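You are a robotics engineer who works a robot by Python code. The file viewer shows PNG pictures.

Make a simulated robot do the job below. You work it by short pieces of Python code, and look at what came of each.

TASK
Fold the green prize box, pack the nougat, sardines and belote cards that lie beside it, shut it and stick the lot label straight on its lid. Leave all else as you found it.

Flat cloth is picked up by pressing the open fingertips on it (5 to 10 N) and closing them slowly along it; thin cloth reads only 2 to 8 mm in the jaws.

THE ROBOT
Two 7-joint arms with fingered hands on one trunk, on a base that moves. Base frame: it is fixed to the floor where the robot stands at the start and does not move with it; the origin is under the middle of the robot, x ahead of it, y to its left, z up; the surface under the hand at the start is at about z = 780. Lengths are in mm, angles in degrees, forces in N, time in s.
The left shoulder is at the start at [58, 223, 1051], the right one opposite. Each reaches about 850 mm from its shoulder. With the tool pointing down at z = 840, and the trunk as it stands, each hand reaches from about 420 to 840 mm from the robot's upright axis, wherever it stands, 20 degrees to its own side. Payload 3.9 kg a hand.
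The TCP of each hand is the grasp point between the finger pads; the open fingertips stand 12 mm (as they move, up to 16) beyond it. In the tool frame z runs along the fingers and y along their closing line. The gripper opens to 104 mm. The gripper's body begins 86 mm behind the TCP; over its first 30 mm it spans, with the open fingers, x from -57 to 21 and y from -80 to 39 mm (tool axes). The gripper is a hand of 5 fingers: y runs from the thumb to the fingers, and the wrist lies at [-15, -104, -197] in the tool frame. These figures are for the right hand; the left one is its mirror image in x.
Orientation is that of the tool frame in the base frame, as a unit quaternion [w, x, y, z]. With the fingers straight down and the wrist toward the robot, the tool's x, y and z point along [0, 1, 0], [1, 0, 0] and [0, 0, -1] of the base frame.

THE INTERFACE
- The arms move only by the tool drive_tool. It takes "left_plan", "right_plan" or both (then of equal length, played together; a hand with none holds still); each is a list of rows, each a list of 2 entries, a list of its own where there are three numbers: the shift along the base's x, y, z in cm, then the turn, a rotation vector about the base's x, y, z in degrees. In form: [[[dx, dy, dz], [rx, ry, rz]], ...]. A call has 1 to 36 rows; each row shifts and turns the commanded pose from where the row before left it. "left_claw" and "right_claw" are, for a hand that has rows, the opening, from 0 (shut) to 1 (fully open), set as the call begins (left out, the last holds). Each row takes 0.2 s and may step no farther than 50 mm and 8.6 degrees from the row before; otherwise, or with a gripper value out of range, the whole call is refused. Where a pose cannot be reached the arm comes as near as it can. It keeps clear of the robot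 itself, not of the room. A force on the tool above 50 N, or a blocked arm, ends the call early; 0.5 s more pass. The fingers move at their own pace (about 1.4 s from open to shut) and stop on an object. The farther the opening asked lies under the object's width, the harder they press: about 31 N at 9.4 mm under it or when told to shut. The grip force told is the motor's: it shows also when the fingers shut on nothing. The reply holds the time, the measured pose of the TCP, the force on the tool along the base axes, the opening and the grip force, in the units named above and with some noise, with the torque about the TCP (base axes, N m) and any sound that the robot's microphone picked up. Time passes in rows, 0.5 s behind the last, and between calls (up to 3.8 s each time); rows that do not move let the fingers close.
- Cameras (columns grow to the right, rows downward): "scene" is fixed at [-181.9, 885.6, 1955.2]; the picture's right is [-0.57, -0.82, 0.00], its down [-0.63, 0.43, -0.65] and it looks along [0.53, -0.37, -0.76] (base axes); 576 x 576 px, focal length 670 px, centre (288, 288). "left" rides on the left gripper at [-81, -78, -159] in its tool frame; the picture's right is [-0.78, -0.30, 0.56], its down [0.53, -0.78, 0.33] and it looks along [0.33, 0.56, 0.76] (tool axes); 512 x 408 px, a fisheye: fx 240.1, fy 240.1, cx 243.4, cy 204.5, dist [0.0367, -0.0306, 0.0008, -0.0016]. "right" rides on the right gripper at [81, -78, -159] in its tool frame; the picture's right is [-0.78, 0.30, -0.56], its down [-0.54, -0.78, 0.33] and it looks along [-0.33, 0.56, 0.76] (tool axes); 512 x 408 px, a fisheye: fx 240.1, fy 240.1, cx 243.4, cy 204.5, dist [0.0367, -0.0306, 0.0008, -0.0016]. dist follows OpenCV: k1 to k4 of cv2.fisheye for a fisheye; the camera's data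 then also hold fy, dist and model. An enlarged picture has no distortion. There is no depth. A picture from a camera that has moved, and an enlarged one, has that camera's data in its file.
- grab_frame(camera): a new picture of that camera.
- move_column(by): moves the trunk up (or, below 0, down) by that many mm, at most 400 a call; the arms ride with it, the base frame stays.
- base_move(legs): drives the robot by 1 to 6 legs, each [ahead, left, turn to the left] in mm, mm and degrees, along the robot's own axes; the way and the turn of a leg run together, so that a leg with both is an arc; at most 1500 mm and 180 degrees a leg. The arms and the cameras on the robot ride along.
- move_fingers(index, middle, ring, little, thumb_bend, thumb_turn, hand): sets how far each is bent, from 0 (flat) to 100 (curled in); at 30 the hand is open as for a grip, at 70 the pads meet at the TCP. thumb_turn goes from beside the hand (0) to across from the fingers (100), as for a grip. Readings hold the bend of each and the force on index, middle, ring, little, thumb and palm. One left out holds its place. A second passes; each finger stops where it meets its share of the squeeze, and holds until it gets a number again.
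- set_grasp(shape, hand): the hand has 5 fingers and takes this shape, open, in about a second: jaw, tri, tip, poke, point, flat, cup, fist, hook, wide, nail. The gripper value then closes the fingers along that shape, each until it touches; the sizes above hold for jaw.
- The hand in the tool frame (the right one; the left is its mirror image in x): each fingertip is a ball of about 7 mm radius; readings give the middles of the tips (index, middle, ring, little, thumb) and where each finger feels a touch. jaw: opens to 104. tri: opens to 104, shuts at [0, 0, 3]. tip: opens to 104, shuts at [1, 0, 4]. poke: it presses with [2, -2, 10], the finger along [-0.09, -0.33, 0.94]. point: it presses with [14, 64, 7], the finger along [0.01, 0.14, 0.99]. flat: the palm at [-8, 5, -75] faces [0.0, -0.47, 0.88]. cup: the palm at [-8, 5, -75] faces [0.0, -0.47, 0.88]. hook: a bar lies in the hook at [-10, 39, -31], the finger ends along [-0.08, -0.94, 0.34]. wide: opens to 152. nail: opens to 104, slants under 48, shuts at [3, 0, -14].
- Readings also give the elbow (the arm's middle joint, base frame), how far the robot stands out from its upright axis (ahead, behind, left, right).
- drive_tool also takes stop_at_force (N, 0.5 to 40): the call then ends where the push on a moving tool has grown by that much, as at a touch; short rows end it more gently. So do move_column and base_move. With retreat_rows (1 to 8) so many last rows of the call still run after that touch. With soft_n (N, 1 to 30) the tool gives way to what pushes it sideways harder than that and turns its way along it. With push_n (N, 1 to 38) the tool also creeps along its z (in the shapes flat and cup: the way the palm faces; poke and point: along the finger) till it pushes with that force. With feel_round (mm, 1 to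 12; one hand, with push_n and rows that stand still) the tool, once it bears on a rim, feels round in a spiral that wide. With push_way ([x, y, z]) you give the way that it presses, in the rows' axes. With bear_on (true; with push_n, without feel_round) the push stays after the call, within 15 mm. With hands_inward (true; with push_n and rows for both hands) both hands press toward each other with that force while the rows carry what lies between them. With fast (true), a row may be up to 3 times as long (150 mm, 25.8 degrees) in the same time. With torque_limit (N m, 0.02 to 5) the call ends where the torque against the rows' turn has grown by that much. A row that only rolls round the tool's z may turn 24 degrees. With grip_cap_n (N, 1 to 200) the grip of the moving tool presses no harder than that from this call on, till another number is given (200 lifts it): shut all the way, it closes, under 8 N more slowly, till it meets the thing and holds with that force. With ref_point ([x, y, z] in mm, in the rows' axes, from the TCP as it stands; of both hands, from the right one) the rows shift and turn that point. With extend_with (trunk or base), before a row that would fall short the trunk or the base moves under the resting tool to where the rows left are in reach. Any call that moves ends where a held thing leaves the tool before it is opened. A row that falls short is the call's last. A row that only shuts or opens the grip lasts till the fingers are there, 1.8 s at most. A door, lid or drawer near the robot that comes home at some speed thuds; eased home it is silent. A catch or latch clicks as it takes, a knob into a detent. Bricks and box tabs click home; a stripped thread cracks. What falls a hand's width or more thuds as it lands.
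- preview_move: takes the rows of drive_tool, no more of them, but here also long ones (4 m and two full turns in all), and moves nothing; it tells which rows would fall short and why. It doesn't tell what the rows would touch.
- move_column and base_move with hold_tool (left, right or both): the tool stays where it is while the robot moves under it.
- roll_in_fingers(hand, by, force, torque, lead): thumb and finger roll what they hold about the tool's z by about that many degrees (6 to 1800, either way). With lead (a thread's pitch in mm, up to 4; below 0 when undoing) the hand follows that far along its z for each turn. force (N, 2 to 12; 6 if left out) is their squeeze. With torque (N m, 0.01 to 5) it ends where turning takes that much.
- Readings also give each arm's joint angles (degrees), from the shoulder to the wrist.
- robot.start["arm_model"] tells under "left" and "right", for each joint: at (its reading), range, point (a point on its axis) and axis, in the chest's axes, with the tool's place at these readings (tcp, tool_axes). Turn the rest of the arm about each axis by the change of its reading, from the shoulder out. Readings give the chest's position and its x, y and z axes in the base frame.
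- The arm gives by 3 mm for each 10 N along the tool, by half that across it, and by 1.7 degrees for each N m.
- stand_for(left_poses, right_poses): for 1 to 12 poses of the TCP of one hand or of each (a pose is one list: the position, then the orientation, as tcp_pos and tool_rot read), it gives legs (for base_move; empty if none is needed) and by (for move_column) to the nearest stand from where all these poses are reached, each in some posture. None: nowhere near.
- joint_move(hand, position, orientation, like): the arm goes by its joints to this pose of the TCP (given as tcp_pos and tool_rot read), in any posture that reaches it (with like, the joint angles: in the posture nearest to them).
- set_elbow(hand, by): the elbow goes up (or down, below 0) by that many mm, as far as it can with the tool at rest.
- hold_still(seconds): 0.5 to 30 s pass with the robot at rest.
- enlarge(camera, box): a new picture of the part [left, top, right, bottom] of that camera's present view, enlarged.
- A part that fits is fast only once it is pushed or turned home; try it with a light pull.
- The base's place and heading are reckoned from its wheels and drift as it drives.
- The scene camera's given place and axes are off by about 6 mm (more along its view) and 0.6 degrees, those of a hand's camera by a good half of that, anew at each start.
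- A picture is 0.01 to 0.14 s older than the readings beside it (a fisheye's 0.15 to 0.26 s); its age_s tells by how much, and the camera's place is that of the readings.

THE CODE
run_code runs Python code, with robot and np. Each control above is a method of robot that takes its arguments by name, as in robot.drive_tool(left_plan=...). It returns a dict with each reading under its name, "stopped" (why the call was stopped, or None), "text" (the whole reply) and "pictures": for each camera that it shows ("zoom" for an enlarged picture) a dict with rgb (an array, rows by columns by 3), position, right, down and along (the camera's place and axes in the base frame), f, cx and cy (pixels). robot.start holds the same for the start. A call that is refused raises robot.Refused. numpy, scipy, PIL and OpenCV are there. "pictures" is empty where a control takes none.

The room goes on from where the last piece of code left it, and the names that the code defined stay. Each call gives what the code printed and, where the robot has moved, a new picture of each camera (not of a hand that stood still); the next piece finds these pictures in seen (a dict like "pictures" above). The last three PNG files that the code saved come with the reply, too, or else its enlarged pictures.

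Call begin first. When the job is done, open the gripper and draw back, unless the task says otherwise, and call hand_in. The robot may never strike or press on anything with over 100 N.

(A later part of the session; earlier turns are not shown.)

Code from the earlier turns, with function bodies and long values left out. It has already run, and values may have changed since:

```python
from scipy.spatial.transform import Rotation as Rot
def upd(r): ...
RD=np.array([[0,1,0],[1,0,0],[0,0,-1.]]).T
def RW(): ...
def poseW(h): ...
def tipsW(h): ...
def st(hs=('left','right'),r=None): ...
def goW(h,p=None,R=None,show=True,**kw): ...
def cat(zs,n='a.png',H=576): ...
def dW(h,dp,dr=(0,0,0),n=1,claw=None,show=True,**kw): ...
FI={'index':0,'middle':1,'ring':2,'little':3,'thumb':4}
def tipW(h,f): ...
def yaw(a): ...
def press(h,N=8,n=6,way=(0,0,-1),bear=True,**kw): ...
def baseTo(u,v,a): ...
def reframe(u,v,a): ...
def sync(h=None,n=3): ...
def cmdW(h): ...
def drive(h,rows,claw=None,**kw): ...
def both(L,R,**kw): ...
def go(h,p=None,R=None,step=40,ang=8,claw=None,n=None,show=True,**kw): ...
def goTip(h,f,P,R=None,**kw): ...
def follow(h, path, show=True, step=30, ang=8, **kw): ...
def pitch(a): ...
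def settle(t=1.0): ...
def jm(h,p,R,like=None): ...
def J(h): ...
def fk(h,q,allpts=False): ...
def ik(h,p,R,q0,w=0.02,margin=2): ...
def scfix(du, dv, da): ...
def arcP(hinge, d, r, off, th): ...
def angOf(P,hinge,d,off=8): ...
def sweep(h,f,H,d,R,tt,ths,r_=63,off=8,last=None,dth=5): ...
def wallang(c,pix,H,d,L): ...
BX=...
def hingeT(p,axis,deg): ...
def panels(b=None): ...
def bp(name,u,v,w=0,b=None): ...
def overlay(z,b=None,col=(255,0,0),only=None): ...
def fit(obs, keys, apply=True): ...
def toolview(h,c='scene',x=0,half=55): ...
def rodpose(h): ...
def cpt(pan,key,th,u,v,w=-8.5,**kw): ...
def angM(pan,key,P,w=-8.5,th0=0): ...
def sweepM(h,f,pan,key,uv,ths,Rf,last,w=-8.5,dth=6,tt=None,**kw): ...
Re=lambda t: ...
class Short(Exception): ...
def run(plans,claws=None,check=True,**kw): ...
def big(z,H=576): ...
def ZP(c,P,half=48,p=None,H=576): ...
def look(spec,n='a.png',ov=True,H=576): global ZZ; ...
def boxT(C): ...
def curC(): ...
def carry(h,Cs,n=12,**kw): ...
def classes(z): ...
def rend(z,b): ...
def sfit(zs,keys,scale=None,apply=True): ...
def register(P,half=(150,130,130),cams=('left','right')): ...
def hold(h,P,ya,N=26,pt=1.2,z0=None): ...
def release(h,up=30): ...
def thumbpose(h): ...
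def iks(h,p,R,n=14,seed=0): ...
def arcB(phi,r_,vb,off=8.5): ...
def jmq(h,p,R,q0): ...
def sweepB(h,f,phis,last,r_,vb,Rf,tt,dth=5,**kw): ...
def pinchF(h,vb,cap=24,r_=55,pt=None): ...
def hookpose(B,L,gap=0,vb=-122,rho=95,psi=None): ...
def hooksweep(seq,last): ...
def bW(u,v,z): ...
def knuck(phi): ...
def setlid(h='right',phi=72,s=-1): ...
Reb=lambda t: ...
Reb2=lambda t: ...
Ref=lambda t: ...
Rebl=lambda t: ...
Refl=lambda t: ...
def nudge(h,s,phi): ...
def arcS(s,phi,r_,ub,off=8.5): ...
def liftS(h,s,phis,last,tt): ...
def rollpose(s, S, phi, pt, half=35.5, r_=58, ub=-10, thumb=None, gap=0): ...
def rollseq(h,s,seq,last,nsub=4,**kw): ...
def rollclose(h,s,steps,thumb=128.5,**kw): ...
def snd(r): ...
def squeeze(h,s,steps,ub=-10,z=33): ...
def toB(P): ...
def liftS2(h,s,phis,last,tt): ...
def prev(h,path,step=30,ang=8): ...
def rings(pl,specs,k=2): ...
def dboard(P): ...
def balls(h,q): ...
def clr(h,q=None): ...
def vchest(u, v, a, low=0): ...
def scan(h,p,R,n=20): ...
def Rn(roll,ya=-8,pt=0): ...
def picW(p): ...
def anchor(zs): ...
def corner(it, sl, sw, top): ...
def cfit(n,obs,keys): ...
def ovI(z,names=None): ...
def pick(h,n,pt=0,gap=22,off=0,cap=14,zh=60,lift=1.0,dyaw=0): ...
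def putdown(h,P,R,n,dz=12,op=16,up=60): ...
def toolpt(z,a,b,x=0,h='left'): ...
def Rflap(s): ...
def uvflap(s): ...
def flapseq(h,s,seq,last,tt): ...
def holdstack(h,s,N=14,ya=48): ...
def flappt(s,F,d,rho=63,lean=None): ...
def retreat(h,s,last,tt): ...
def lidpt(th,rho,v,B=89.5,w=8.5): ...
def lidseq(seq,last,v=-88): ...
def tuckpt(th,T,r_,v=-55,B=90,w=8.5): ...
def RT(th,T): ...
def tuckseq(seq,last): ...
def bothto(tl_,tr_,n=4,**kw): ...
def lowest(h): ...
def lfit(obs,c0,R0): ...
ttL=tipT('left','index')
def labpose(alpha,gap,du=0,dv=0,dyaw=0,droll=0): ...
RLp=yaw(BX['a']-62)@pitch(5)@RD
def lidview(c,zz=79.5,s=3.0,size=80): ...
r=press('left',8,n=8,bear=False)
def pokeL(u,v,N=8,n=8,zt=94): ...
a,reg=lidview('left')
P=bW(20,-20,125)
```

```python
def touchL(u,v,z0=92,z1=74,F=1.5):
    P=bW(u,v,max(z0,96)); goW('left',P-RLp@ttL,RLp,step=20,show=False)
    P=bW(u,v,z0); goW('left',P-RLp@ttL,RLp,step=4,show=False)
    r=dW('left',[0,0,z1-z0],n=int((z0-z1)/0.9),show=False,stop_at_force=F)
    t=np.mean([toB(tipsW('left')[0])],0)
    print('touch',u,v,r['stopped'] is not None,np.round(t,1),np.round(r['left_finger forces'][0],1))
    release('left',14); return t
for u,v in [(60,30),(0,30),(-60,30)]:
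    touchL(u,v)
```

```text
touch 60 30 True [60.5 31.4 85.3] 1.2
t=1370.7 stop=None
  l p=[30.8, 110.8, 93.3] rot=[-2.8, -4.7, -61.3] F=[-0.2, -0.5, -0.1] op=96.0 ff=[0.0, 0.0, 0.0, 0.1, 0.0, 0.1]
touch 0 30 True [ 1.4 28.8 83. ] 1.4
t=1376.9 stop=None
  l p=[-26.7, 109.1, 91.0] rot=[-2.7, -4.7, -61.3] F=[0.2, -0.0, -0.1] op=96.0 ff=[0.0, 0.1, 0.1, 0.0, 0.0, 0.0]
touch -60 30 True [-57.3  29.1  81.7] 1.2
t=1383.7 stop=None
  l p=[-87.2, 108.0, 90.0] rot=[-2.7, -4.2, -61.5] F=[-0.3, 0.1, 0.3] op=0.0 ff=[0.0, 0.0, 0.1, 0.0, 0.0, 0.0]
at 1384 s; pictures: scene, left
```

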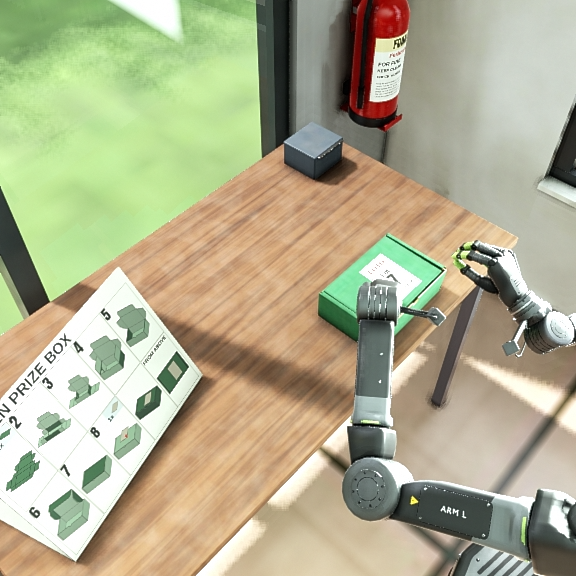

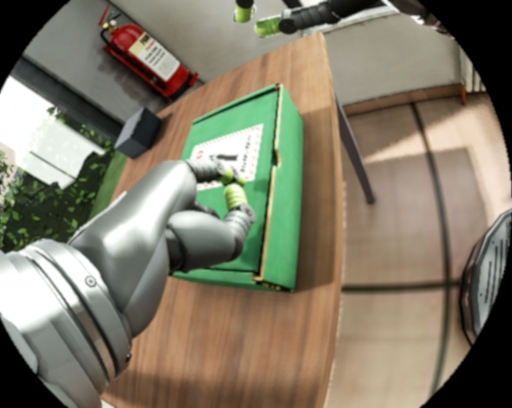

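```python
def pokeL(u,v,N=6,n=8,zt=96):
    zl=83.5+u*0.03
    P=bW(u,v,zt); goW('left',P-RLp@ttL,RLp,step=20,show=False)
    P=bW(u,v,zl+2.5); goW('left',P-RLp@ttL,RLp,step=4,show=False)
    r=press('left',N,n=n,bear=False); snd(r); print('  tip',np.round(toB(tipsW('left')[0]),1))
    release('left',14)
for u,v in [(-44,8),(-44,-46),(44,-47),(44,6)]:
    pokeL(u,v,6,8)
P=bW(30,-20,120); goW('left',P-RLp@ttL,RLp,step=20)
a,reg=lidview('left',zz=77.5); 
cat([a],'b.png',a.shape[0])
```

```text
t=1387.2 stop=None
  l p=[-71.1, 84.9, 74.4] rot=[-3.4, -5.4, -61.4] F=[-1.1, 0.5, 5.1] op=0.0 ff=[5.5, 0.1, 0.0, 0.1, 0.0, 0.0]
  tip [-43.2   5.9  80.3]
t=1388.6 stop=None
  l p=[-69.9, 85.6, 85.1] rot=[-2.8, -4.4, -61.4] F=[0.2, 0.6, -0.3] op=0.3 ff=[0.1, 0.0, 0.1, 0.0, 0.1, 0.0]
t=1393.0 stop=None
  l p=[-71.0, 32.3, 74.8] rot=[-3.1, -5.6, -61.4] F=[-0.8, 1.8, 6.0] op=0.3 ff=[6.2, 0.0, 0.0, 0.0, 0.1, 0.0]
  tip [-43.9 -46.8  81.2]
t=1394.3 stop=None
  l p=[-71.1, 32.8, 83.9] rot=[-2.5, -4.6, -61.6] F=[-0.1, 0.0, 0.1] op=0.0 ff=[0.1, 0.0, 0.1, 0.1, 0.1, 0.0]
t=1398.8 stop=None
  l p=[17.0, 30.8, 76.7] rot=[-3.0, -5.2, -61.1] F=[-1.0, 1.0, 5.4] op=96.0 ff=[5.0, 0.0, 0.1, 0.0, 0.0, 0.1]
  tip [ 44.1 -48.5  84.3]
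t=1400.1 stop=None
  l p=[18.2, 30.7, 87.2] rot=[-3.0, -4.6, -61.1] F=[0.2, 0.8, 0.5] op=96.0 ff=[0.1, 0.1, 0.0, 0.0, 0.0, 0.1]
t=1404.1 stop=None
  l p=[17.0, 84.9, 76.7] rot=[-2.9, -5.6, -61.7] F=[0.2, 1.6, 6.6] op=0.0 ff=[5.8, 0.0, 0.0, 0.0, 0.0, 0.1]
  tip [43.6  5.2 83.2]
t=1405.5 stop=None
  l p=[16.4, 85.1, 88.9] rot=[-2.2, -4.6, -61.7] F=[0.8, 0.4, 0.2] op=0.0 ff=[0.1, 0.1, 0.0, 0.0, 0.0, 0.0]
t=1406.5 stop=None
  l p=[3.9, 59.8, 114.1] rot=[-2.8, -4.4, -61.6] F=[0.4, 0.3, -0.2] op=0.0 ff=[0.0, 0.0, 0.1, 0.0, 0.0, 0.0]
at 1406 s; pictures: scene, left, b.png
```

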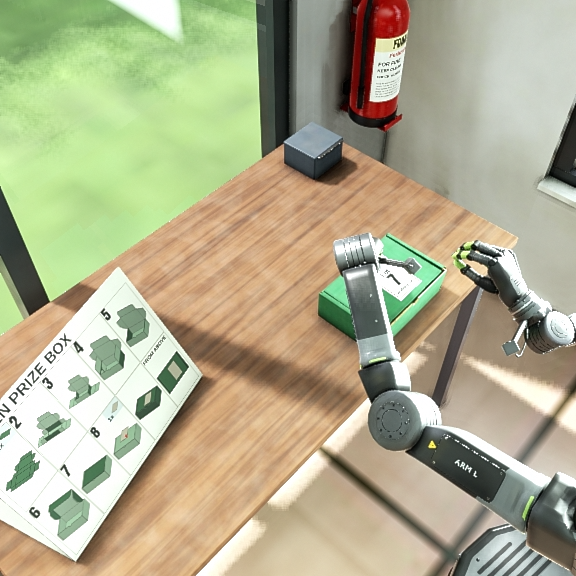

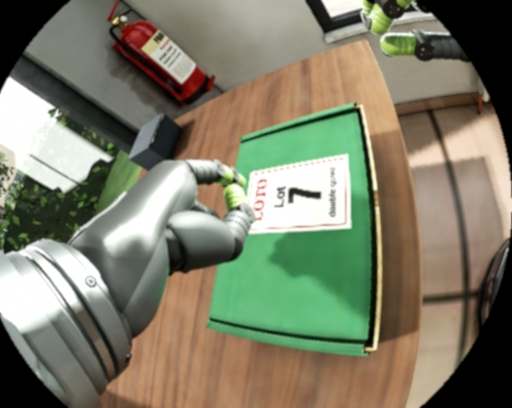

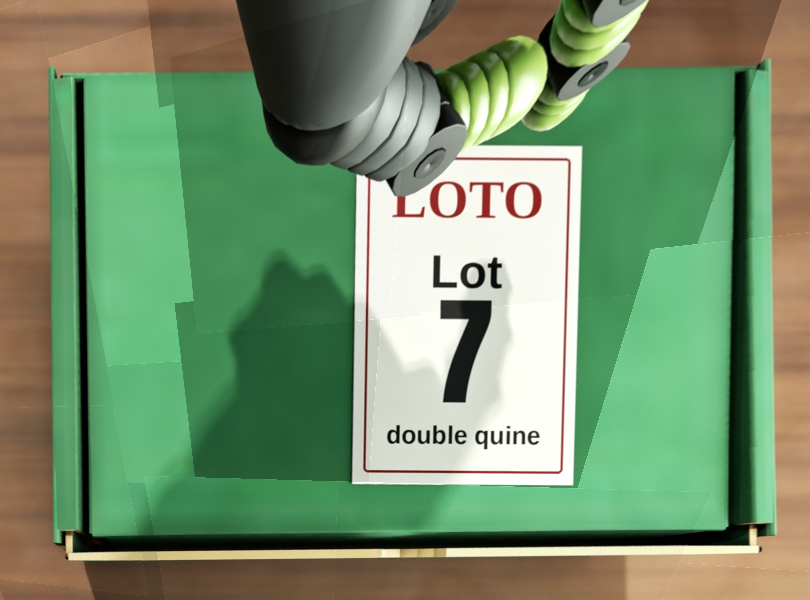

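```python
a0=a
P=bW(-40,-15,96); goW('left',P-RLp@ttL,RLp,step=20,show=False)
P=bW(-40,-15,85); goW('left',P-RLp@ttL,RLp,step=4,show=False)
r=press('left',2.5,n=6,bear=False); print('  tip',np.round(toB(tipsW('left')[0]),1))
r=dW('left',[0,-6,0],n=6,push_n=2.5,push_way=(RW()@np.array([0,0,-1.])).tolist()); snd(r); print('  tip',np.round(toB(tipsW('left')[0]),1))
release('left',14)
P=bW(30,-20,120); goW('left',P-RLp@ttL,RLp,step=20)
a,reg=lidview('left',zz=77.5); 
cat([a0,a],'b.png',a.shape[0])
```

```text
t=1410.4 stop=None
  l p=[-67.0, 64.0, 77.3] rot=[-3.1, -4.5, -61.4] F=[0.0, 0.1, 1.9] op=96.1 ff=[1.5, 0.0, 0.0, 0.0, 0.1, 0.0]
  tip [-40.  -14.3  84. ]
t=1412.2 stop=None
  l p=[-67.3, 59.1, 77.3] rot=[-3.1, -4.7, -61.4] F=[-0.4, 1.6, 1.9] op=0.3 ff=[1.9, 0.0, 0.0, 0.0, 0.0, 0.1]
  tip [-39.9 -20.5  83.4]
t=1413.5 stop=None
  l p=[-68.9, 57.8, 89.3] rot=[-3.1, -4.6, -61.4] F=[-0.5, 0.2, -0.6] op=96.2 ff=[0.0, 0.0, 0.1, 0.0, 0.0, 0.0]
t=1414.8 stop=None
  l p=[7.2, 58.7, 117.7] rot=[-2.8, -4.6, -61.4] F=[0.7, 0.5, -1.3] op=96.2 ff=[0.0, 0.0, 0.1, 0.1, 0.0, 0.0]
at 1415 s; pictures: scene, left, b.png
```

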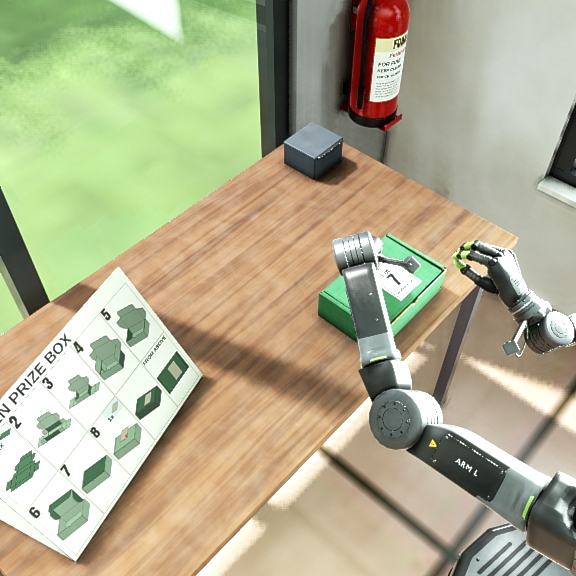

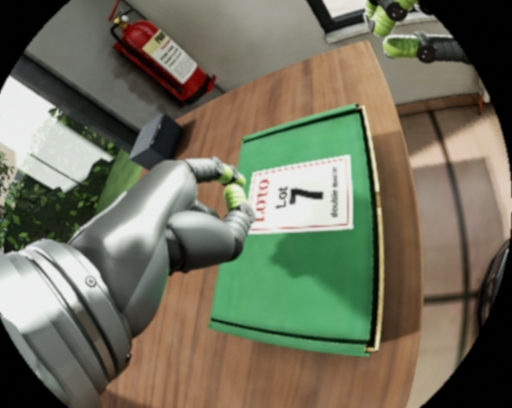

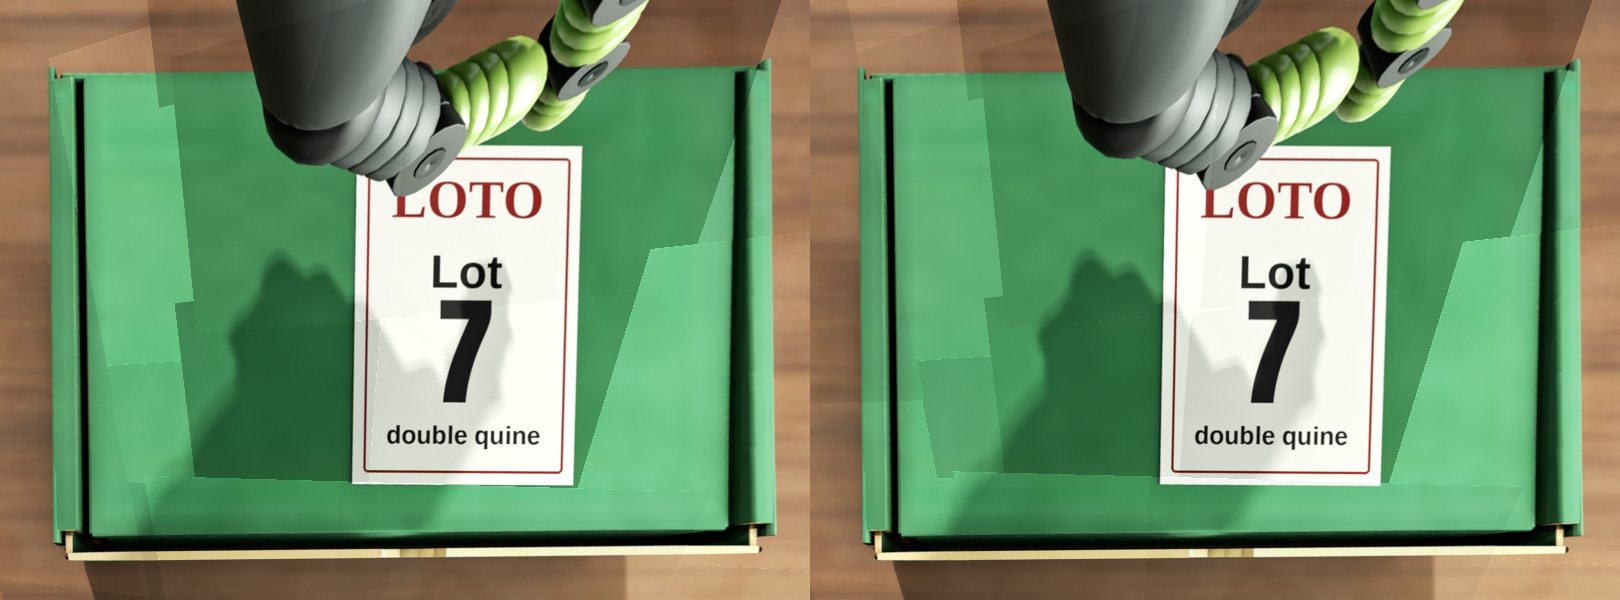

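```python
p,R=poseW('left')
goW('left',p+[30,20,90],RLp,step=25); print(clr('left'),lowest('left'),lowest('right'))
look([('scene',bW(0,0,50),150),('left',bW(0,0,70),150),('right',bW(-20,0,60),140)],'b.png',ov=False,H=640)
```

```text
t=1416.1 stop=None
  l p=[39.3, 76.7, 209.8] rot=[-2.8, -4.8, -61.4] F=[-0.2, 0.1, -0.1] op=96.2 ff=[0.1, 0.0, 0.0, 0.0, 0.0, 0.1]
Traceback (most recent call last):
  File "code210", line 2, in <module>
    goW('left',p+[30,20,90],RLp,step=25); print(clr('left'),lowest('left'),lowest('right'))
                                                                           ~~~~~~^^^^^^^^^
  File "code185", line 4, in lowest
    b=balls(h,S_['r'][h+'_joint angles']); v=[(round(x[1][2]-x[2]),x[0]) for x in b if x[1][0]>-190 and x[1][1]>-450]; return min(v)
                                                                                                                              ~~~^^^
ValueError: min() iterable argument is empty
at 1416 s; pictures: scene, left
```

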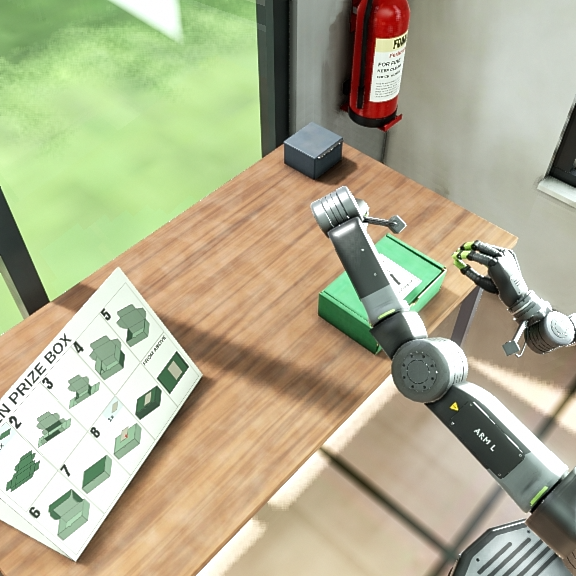

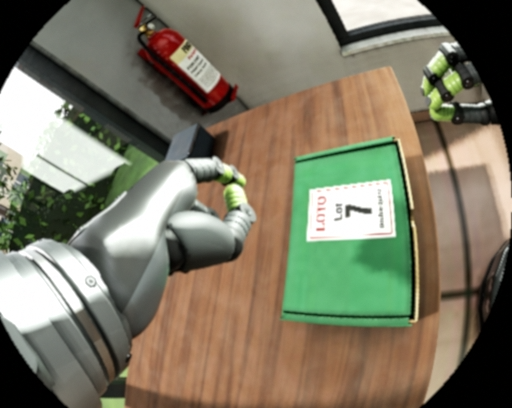

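```python
a,reg=lidview('left',zz=77.5)
z=robot.enlarge(camera='scene',box=[135,325,215,415])['pictures']['zoom']['rgb']
z2=robot.enlarge(camera='scene',box=[0,260,220,570])['pictures']['zoom']['rgb']
cat([a,z,z2],'b.png',600)
```

```text
at 1416 s; pictures: none, as the robot has not moved
```

```python
print(a.shape,z.shape,z2.shape)
cat([a,z,z2],'c.png',600)
```

```text
(600, 810, 3) (576, 576, 3) (576, 576, 3)
at 1416 s; pictures: none, as the robot has not moved
```

```python
import os,time
print(os.getcwd(), [(x,os.path.getsize(x),round(time.time()-os.path.getmtime(x))) for x in os.listdir('.') if x.endswith('.png')][:30])
```

```text
/workdir/runs/start0 [('a.png', 863623, 566), ('c.png', 1305691, 11), ('b.png', 1305691, 18)]
at 1416 s; pictures: none, as the robot has not moved
```

View /workdir/runs/start0/c.png

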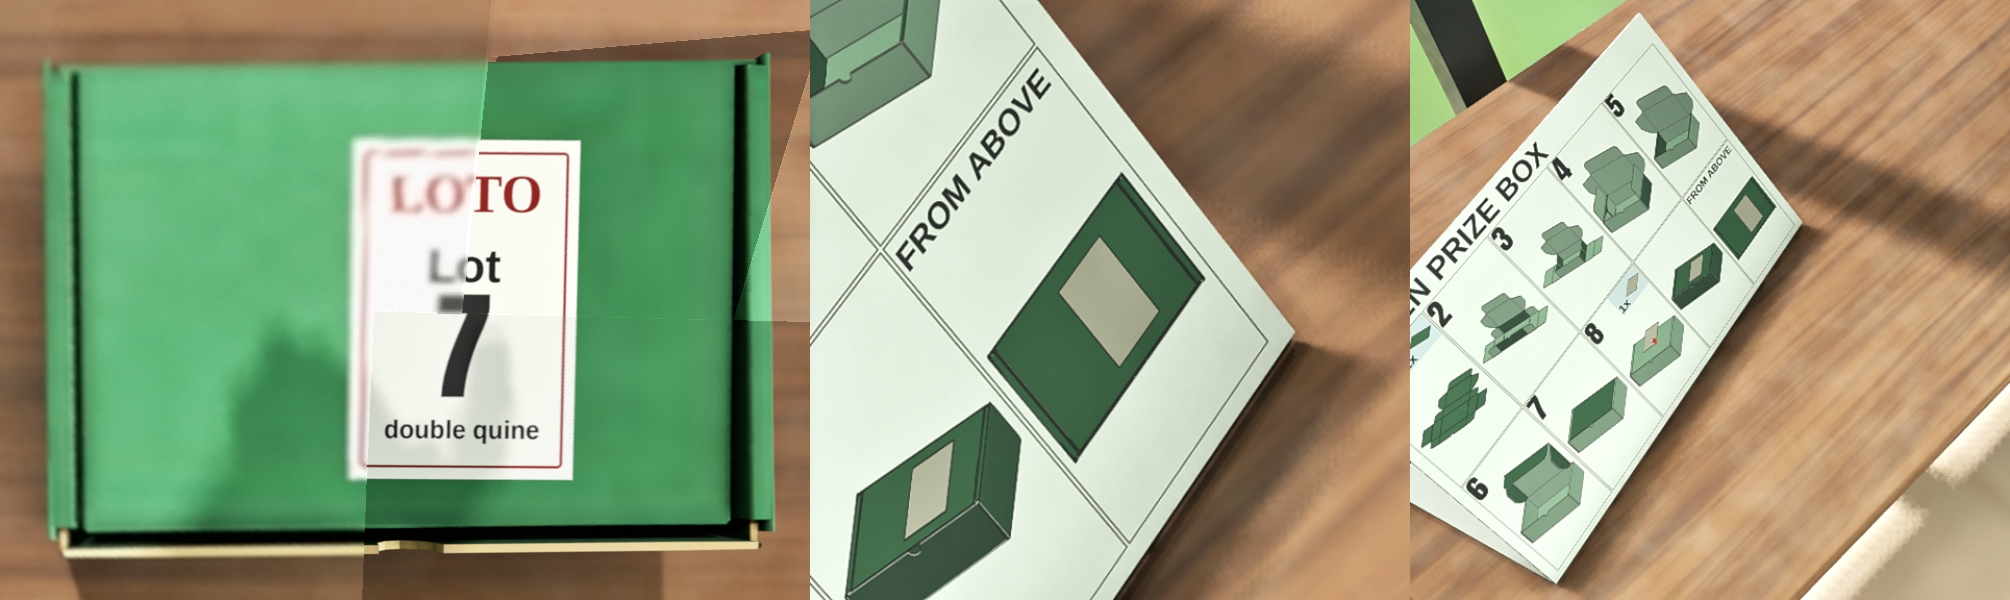

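```python
print({k:(np.round(v,1) if np.isscalar(v) else v) for k,v in BX.items()})
look([('scene',bW(-80,115,40),55),('right',bW(-80,115,40),60),('right',bW(-80,-115,40),60)],'b.png',ov=False,H=600)
```

```text
{'u': np.float64(-9.5), 'v': np.float64(17.1), 'a': np.float64(0.5), 'F': np.int64(88), 'B': np.int64(89), 'L': np.int64(90), 'T': np.int64(88), 'EFL': np.int64(90), 'EFR': np.int64(90), 'EBL': np.int64(90), 'EBR': np.int64(90), 'SL': np.int64(90), 'SR': np.int64(90), 'RL': np.int64(90), 'RR': np.int64(90), 'IL': np.int64(90), 'IR': np.int64(90), 'FL': np.int64(93), 'FR': np.int64(92), 'z': np.float64(1.0), 'tilt': np.float64(0.0), 'roll': np.float64(0.0)}
at 1416 s; pictures: b.png
```

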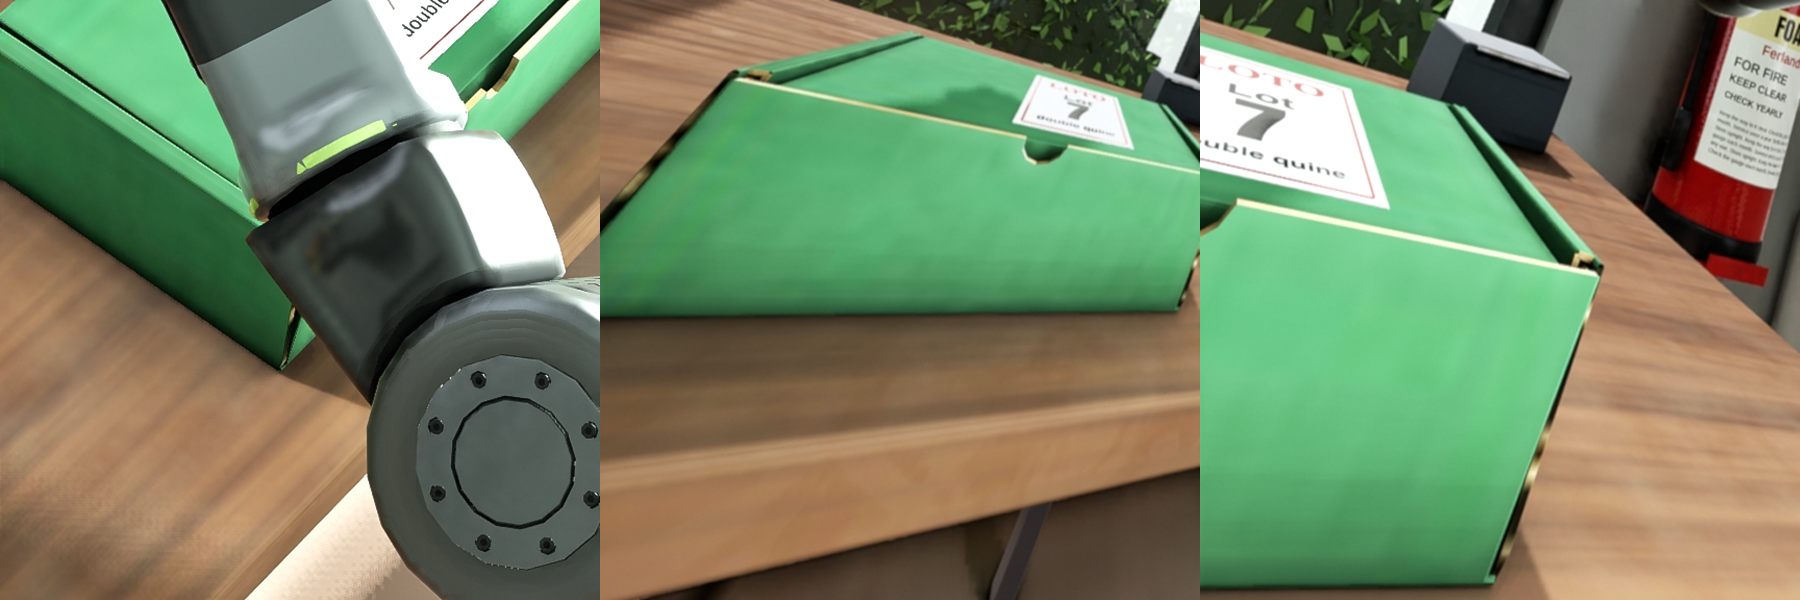

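```python
P=bW(-60,30,150); goW('left',P-RLp@ttL,RLp,step=25,show=False)
P=bW(-106,30,100); goW('left',P-RLp@ttL,RLp,step=20,show=False)
P=bW(-104,30,69); goW('left',P-RLp@ttL,RLp,step=8,stop_at_force=3); print(np.round([toB(t) for t in tipsW('left')],1))
for i in range(5):
    r=dW('left',[3,0,0],n=4,show=False); 
    t=toB(tipsW('left')[0]); print(i,np.round(t,1),np.round(RW().T@np.array(r['left_wrist_force']),1),r['left_finger forces'][0]); snd(r)
    if r['left_finger forces'][0]>1.2: break
look([('scene',bW(-40,0,50),150),('left',bW(-70,0,70),120),('right',bW(-70,0,60),130)],'b.png',ov=False,H=600)
```

```text
t=1421.2 stop=None
  l p=[-128.6, 108.9, 62.7] rot=[-2.6, -4.4, -61.3] F=[-0.5, 0.7, 0.1] op=96.2 ff=[0.0, 0.0, 0.0, 0.1, 0.0, 0.1]
[[-101.3   31.1   67.1]
 [-115.7  107.5  120.3]
 [-102.9  118.2  124.4]
 [ -93.3  124.1  128.8]
 [-121.1   58.9   92.2]]
0 [-98.6  30.5  69.4] [-0.8  0.1 -0.2] 0.0
1 [-97.2  30.6  69.2] [-0.2 -0.8  0.3] 0.1
2 [-91.9  31.7  68.4] [-0.5  0.1  0.1] 1.2
3 [-90.3  32.2  71.5] [-1.7  0.2 -0.4] 1.3
at 1426 s; pictures: scene, left, b.png
```

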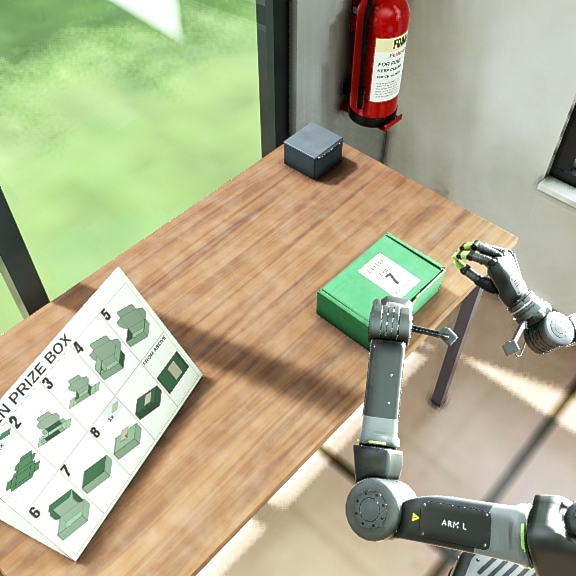

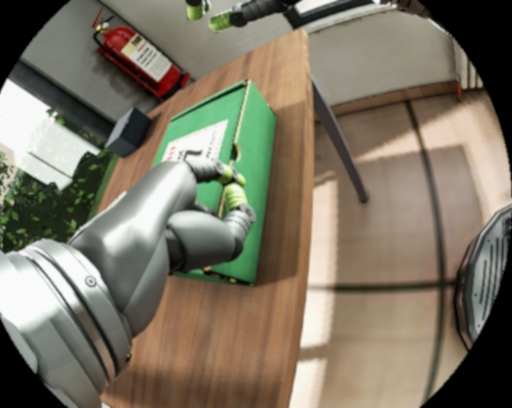

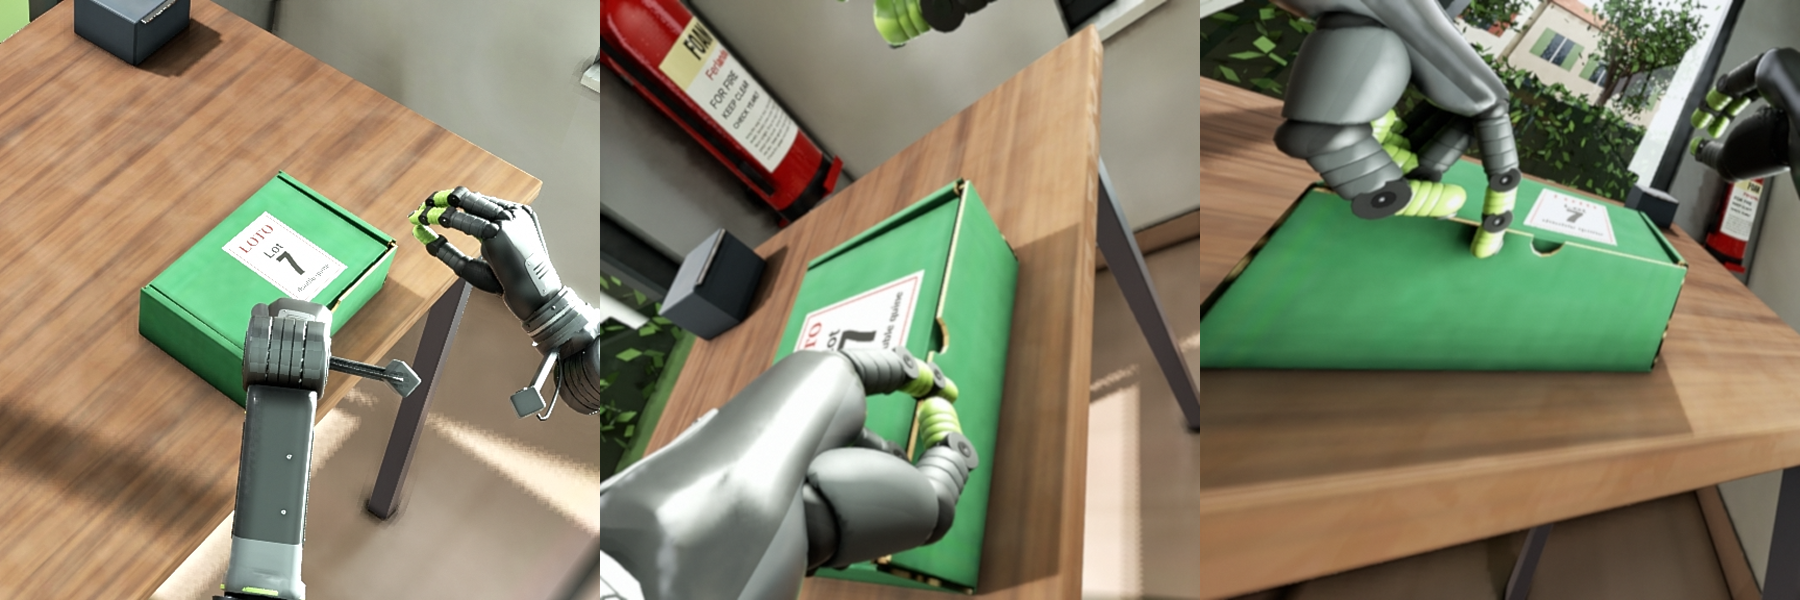

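```python
dW('left',[-6,0,0],n=2,show=False); dW('left',[0,0,45],n=3,show=False)
P=bW(30,-20,125); goW('left',P-RLp@ttL,RLp,step=25,show=False)
a,reg=lidview('left',zz=77.5); cat([a],'b.png',600)
RRs=yaw(BX['a'])@pitch(45)@RD
print(np.round(np.degrees(Rot.from_matrix(RRs@RD.T).as_rotvec()),1))
print(prev('right',[(bW(-135,-40,150),RRs),(bW(-115,-22,62),RRs),(bW(-88,-22,62),RRs)]))
```

```text
[  0.2 -45.    0.5]
ok
at 1430 s; pictures: scene, left, b.png
```

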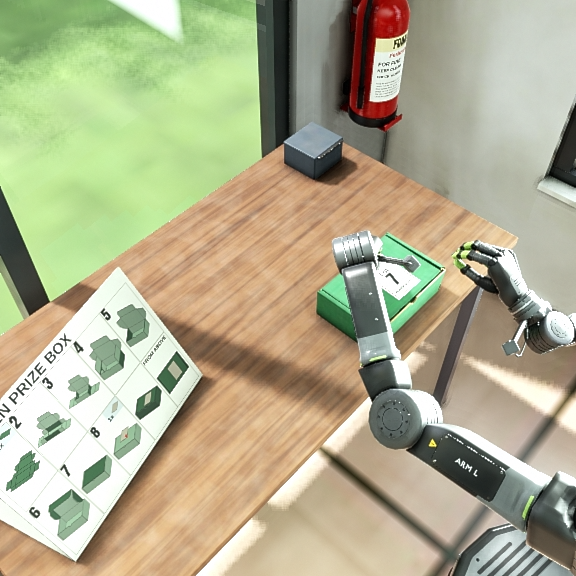

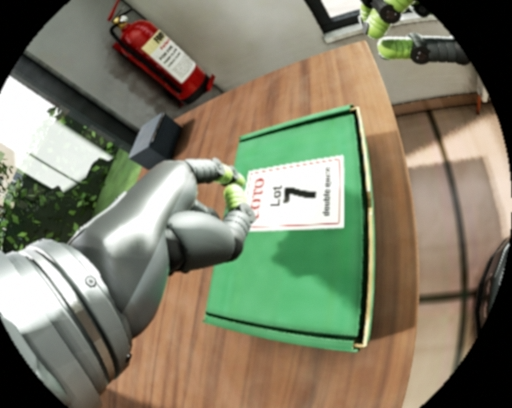

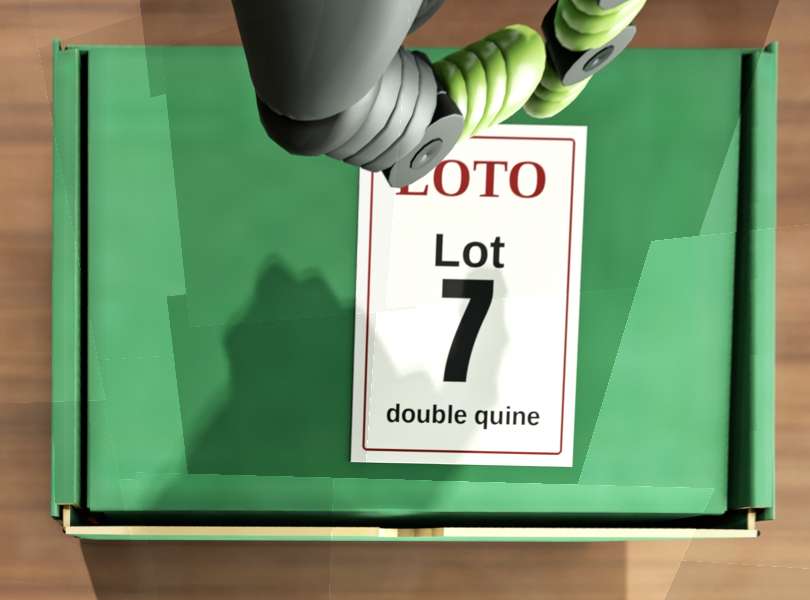

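```python
BX['u']+=7.3; BX['a']=-0.1
P=bW(100,-20,110); goW('left',P-RLp@ttL,RLp,step=25,show=False)
P=bW(99,-20,71); goW('left',P-RLp@ttL,RLp,step=8,stop_at_force=3); print(np.round([toB(t) for t in tipsW('left')],1))
follow('right',[(bW(-135,-40,150),RRs),(bW(-118,-20,62),RRs)],step=20)
print(np.round([toB(t) for t in tipsW('right')],1))
look([('scene',bW(-10,0,50),150),('left',bW(20,0,70),130),('right',bW(-70,0,60),110)],'b.png',ov=False,H=600)
```

```text
Traceback (most recent call last):
  File "code12", line 27, in goW
    r=go(h,None if p is None else frW(p),None if R is None else RW()@R,show=False,**kw)
  File "code28", line 34, in go
    r=drive(h,rows[:36],claw,**kw); rows=rows[36:]
  File "code28", line 27, in drive
    def drive(h,rows,claw=None,**kw): return run({h:rows},{h:claw},**kw)
                                             ~~~^^^^^^^^^^^^^^^^^^^^^^^^
  File "code41", line 7, in run
    if 'fall short' in t: raise Short(' | '.join(l for l in t.split('\n') if 'short' in l))
                          ^^^^^^^^^^^^^^^^^^^^^^^^^^^^^^^^^^^^^^^^^^^^^^^^^^^^^^^^^^^^^^^^^
Short: left hand would fall short: row 3, 4 (row 3: the arm is stretched; short by 12.0 mm and 0.0 degrees; the last pose is in reach with the trunk moved by -100.0 mm; with extend_with the robot looks for a place from which the rows are in reach)
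at 1430 s; pictures: scene
```

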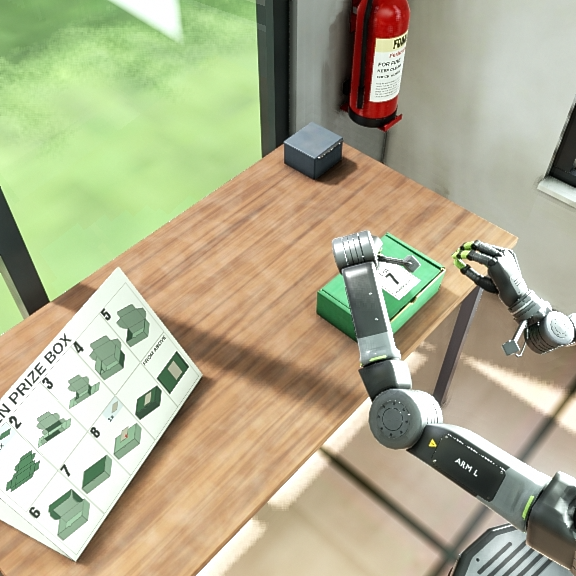

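```python
sync('left',1)
P=bW(35,-20,96); goW('left',P-RLp@ttL,RLp,step=15,show=False)
P=bW(35,-20,87); goW('left',P-RLp@ttL,RLp,step=4,show=False)
follow('right',[(bW(-135,-40,150),RRs),(bW(-112,-22,62),RRs)],step=20)
print(np.round([toB(t) for t in tipsW('right')],1))
press('left',8,n=8,bear=True)
look([('scene',bW(-10,0,50),150),('left',bW(-20,0,70),130),('right',bW(-70,0,60),110)],'b.png',ov=False,H=600)
```

```text
t=1434.6 stop=None
  r p=[-116.3, -5.4, 60.9] rot=[0.6, -44.9, 0.7] F=[0.0, 0.6, 0.6] op=7.0 ff=[0.0, 0.0, 0.0, 0.1, 0.1, 0.2]
[[-104.3  -14.7   65.3]
 [-104.7  -31.    66.5]
 [-157.5  -47.8   95.2]
 [-162.8  -59.7   99.3]
 [-119.7  -22.4   50. ]]
t=1436.8 stop=None
  l p=[16.2, 59.6, 77.3] rot=[-3.4, -5.2, -61.4] F=[-0.2, 1.6, 7.4] op=96.1 ff=[7.1, 0.0, 0.0, 0.1, 0.0, 0.0]
at 1437 s; pictures: scene, right, left, b.png
```

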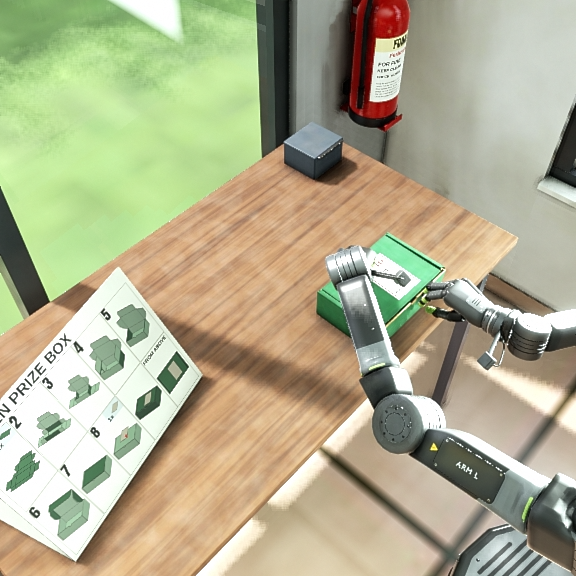

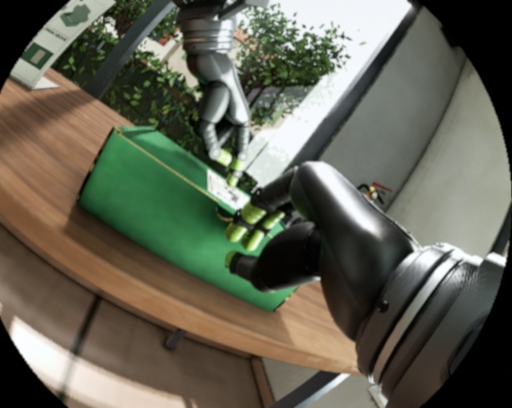

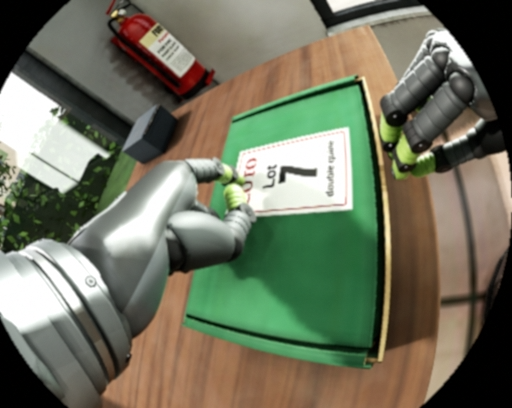

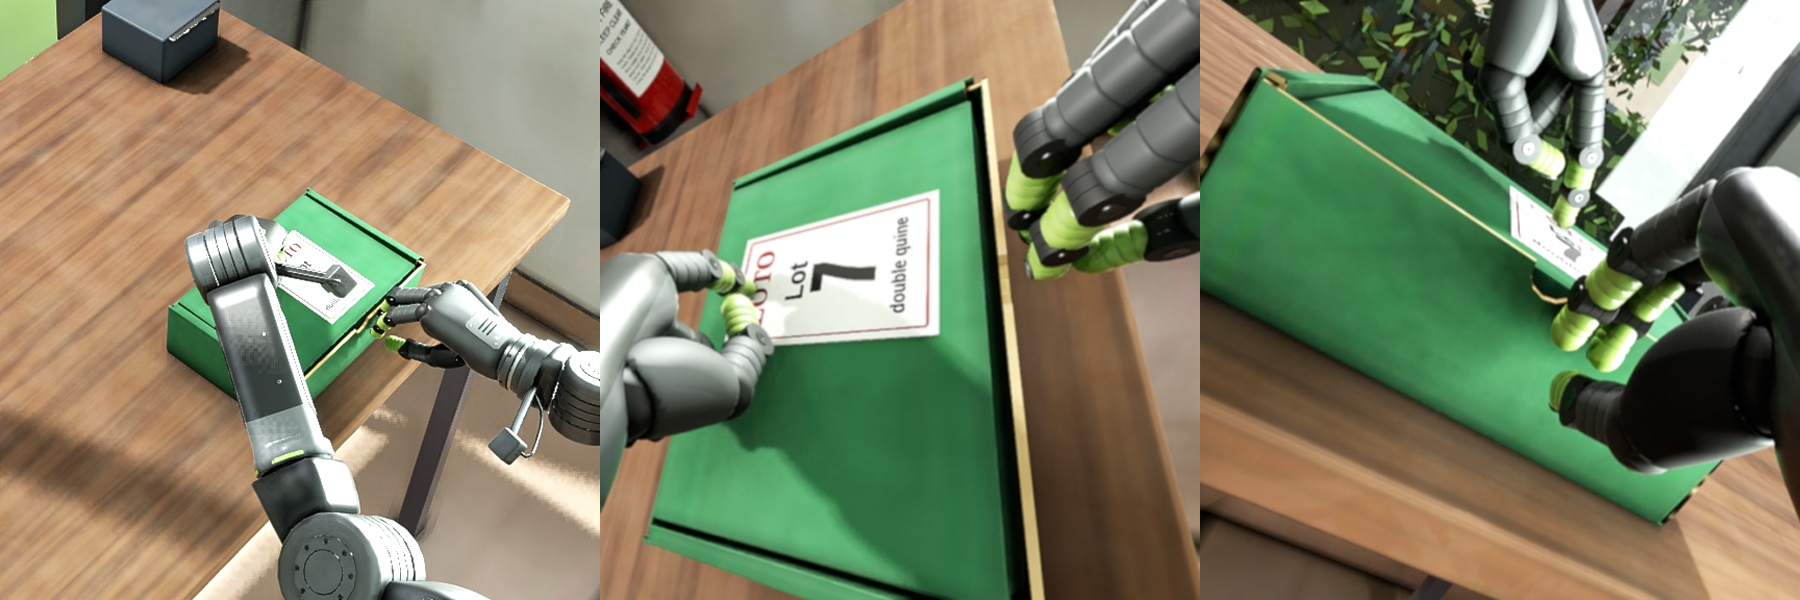

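```python
dW('right',[0,0,-4],n=2,show=False)
for i in range(9):
    r=dW('right',[2.2,0,0],n=3,show=False)
    t=toB(tipsW('right')[0]); ff=np.array(r['right_finger forces'])
    print(i,np.round(t,1),np.round(RW().T@np.array(r['right_wrist_force']),1),ff[:2],np.round(RW().T@np.array(r['left_wrist_force']),1)); snd(r)
    if ff[:2].sum()>3.2: break
a,reg=lidview('left',zz=77.5); cat([a],'b.png',600)
```

```text
0 [-102.2  -14.4   63.5] [-1.4 -0.7  0.4] [0.  1.5] [-0.5  1.2  8.3]
1 [-101.1  -13.8   63.2] [-1.4  1.7 -0.5] [0.  2.3] [-0.7 -0.1  7.5]
2 [-100.5  -13.5   63.4] [-2.   0.9  0.3] [0.  2.2] [0.7 0.4 8.3]
3 [-97.4 -13.5  63.2] [-5.1 -0.9  0.6] [0.1 4.9] [ 0.3 -0.2  7.7]
at 1441 s; pictures: scene, right, b.png
```

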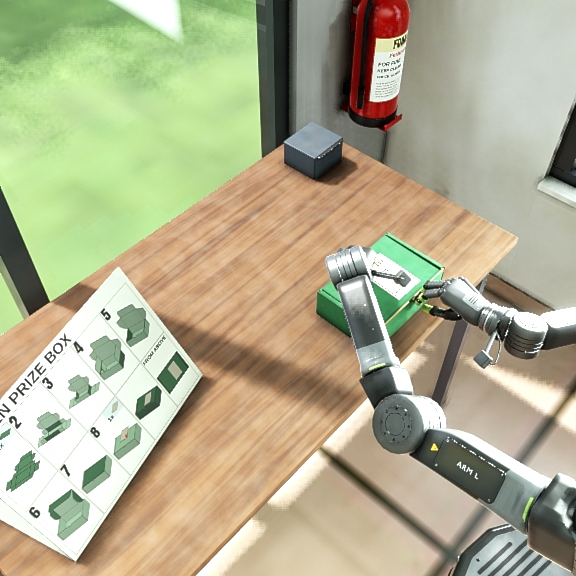

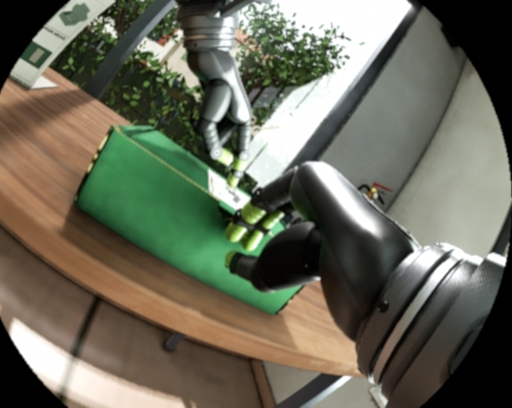

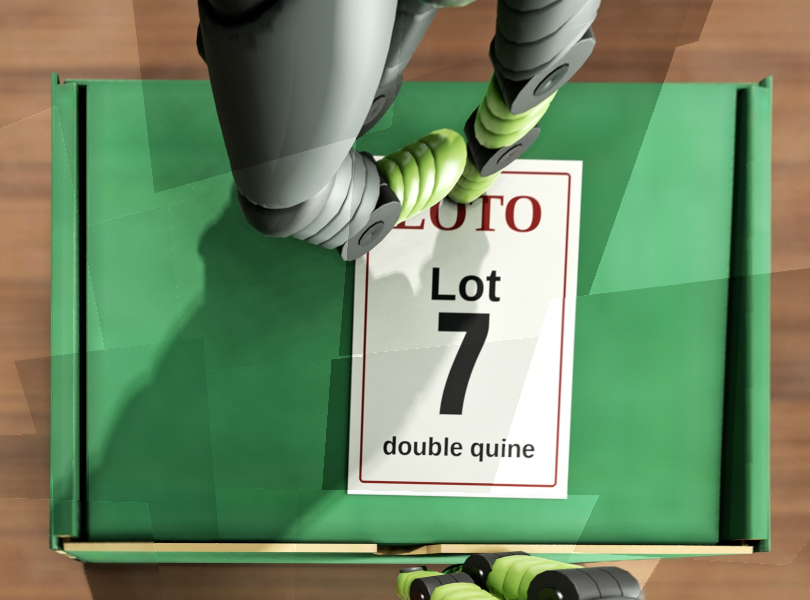

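```python
upd(robot.hold_still(seconds=3)); st()
dW('right',[-12,0,0],n=6,show=False); dW('right',[-25,-10,40],n=3,show=False); dW('right',[-15,-50,80],n=4)
release('left',14)
P=bW(30,-20,125); goW('left',P-RLp@ttL,RLp,step=20)
upd(robot.hold_still(seconds=3))
a,reg=lidview('left',zz=77.5); cat([a],'b.png',600)
```

```text
t=1444.0 stop=None
  l p=[16.4, 59.1, 77.3] rot=[-3.3, -5.5, -61.2] F=[0.8, 1.5, 8.4] op=96.1 ff=[8.3, 0.0, 0.1, 0.0, 0.1, 0.0]
  r p=[-109.3, -4.5, 58.6] rot=[0.3, -45.2, 0.4] F=[-4.3, -0.3, -0.7] op=6.5 ff=[0.1, 4.4, 0.0, 0.1, 0.0, 0.0]
t=1449.1 stop=None
  r p=[-158.4, -63.2, 176.8] rot=[0.5, -44.9, 0.7] F=[0.6, 0.8, -0.4] op=6.9 ff=[0.0, 0.0, 0.0, 0.0, 0.0, 0.0]
   (resync left e=5.5 ea=0.7) []
t=1450.6 stop=None
  l p=[16.5, 59.0, 84.2] rot=[-2.6, -4.8, -61.3] F=[-0.6, 0.3, 0.4] op=96.2 ff=[0.1, 0.1, 0.0, 0.0, 0.1, 0.1]
t=1451.4 stop=None
  l p=[11.2, 58.4, 123.0] rot=[-2.6, -4.4, -61.3] F=[0.2, -1.3, -0.5] op=96.2 ff=[0.1, 0.1, 0.0, 0.1, 0.0, 0.0]
at 1454 s; pictures: scene, right, left, b.png
```

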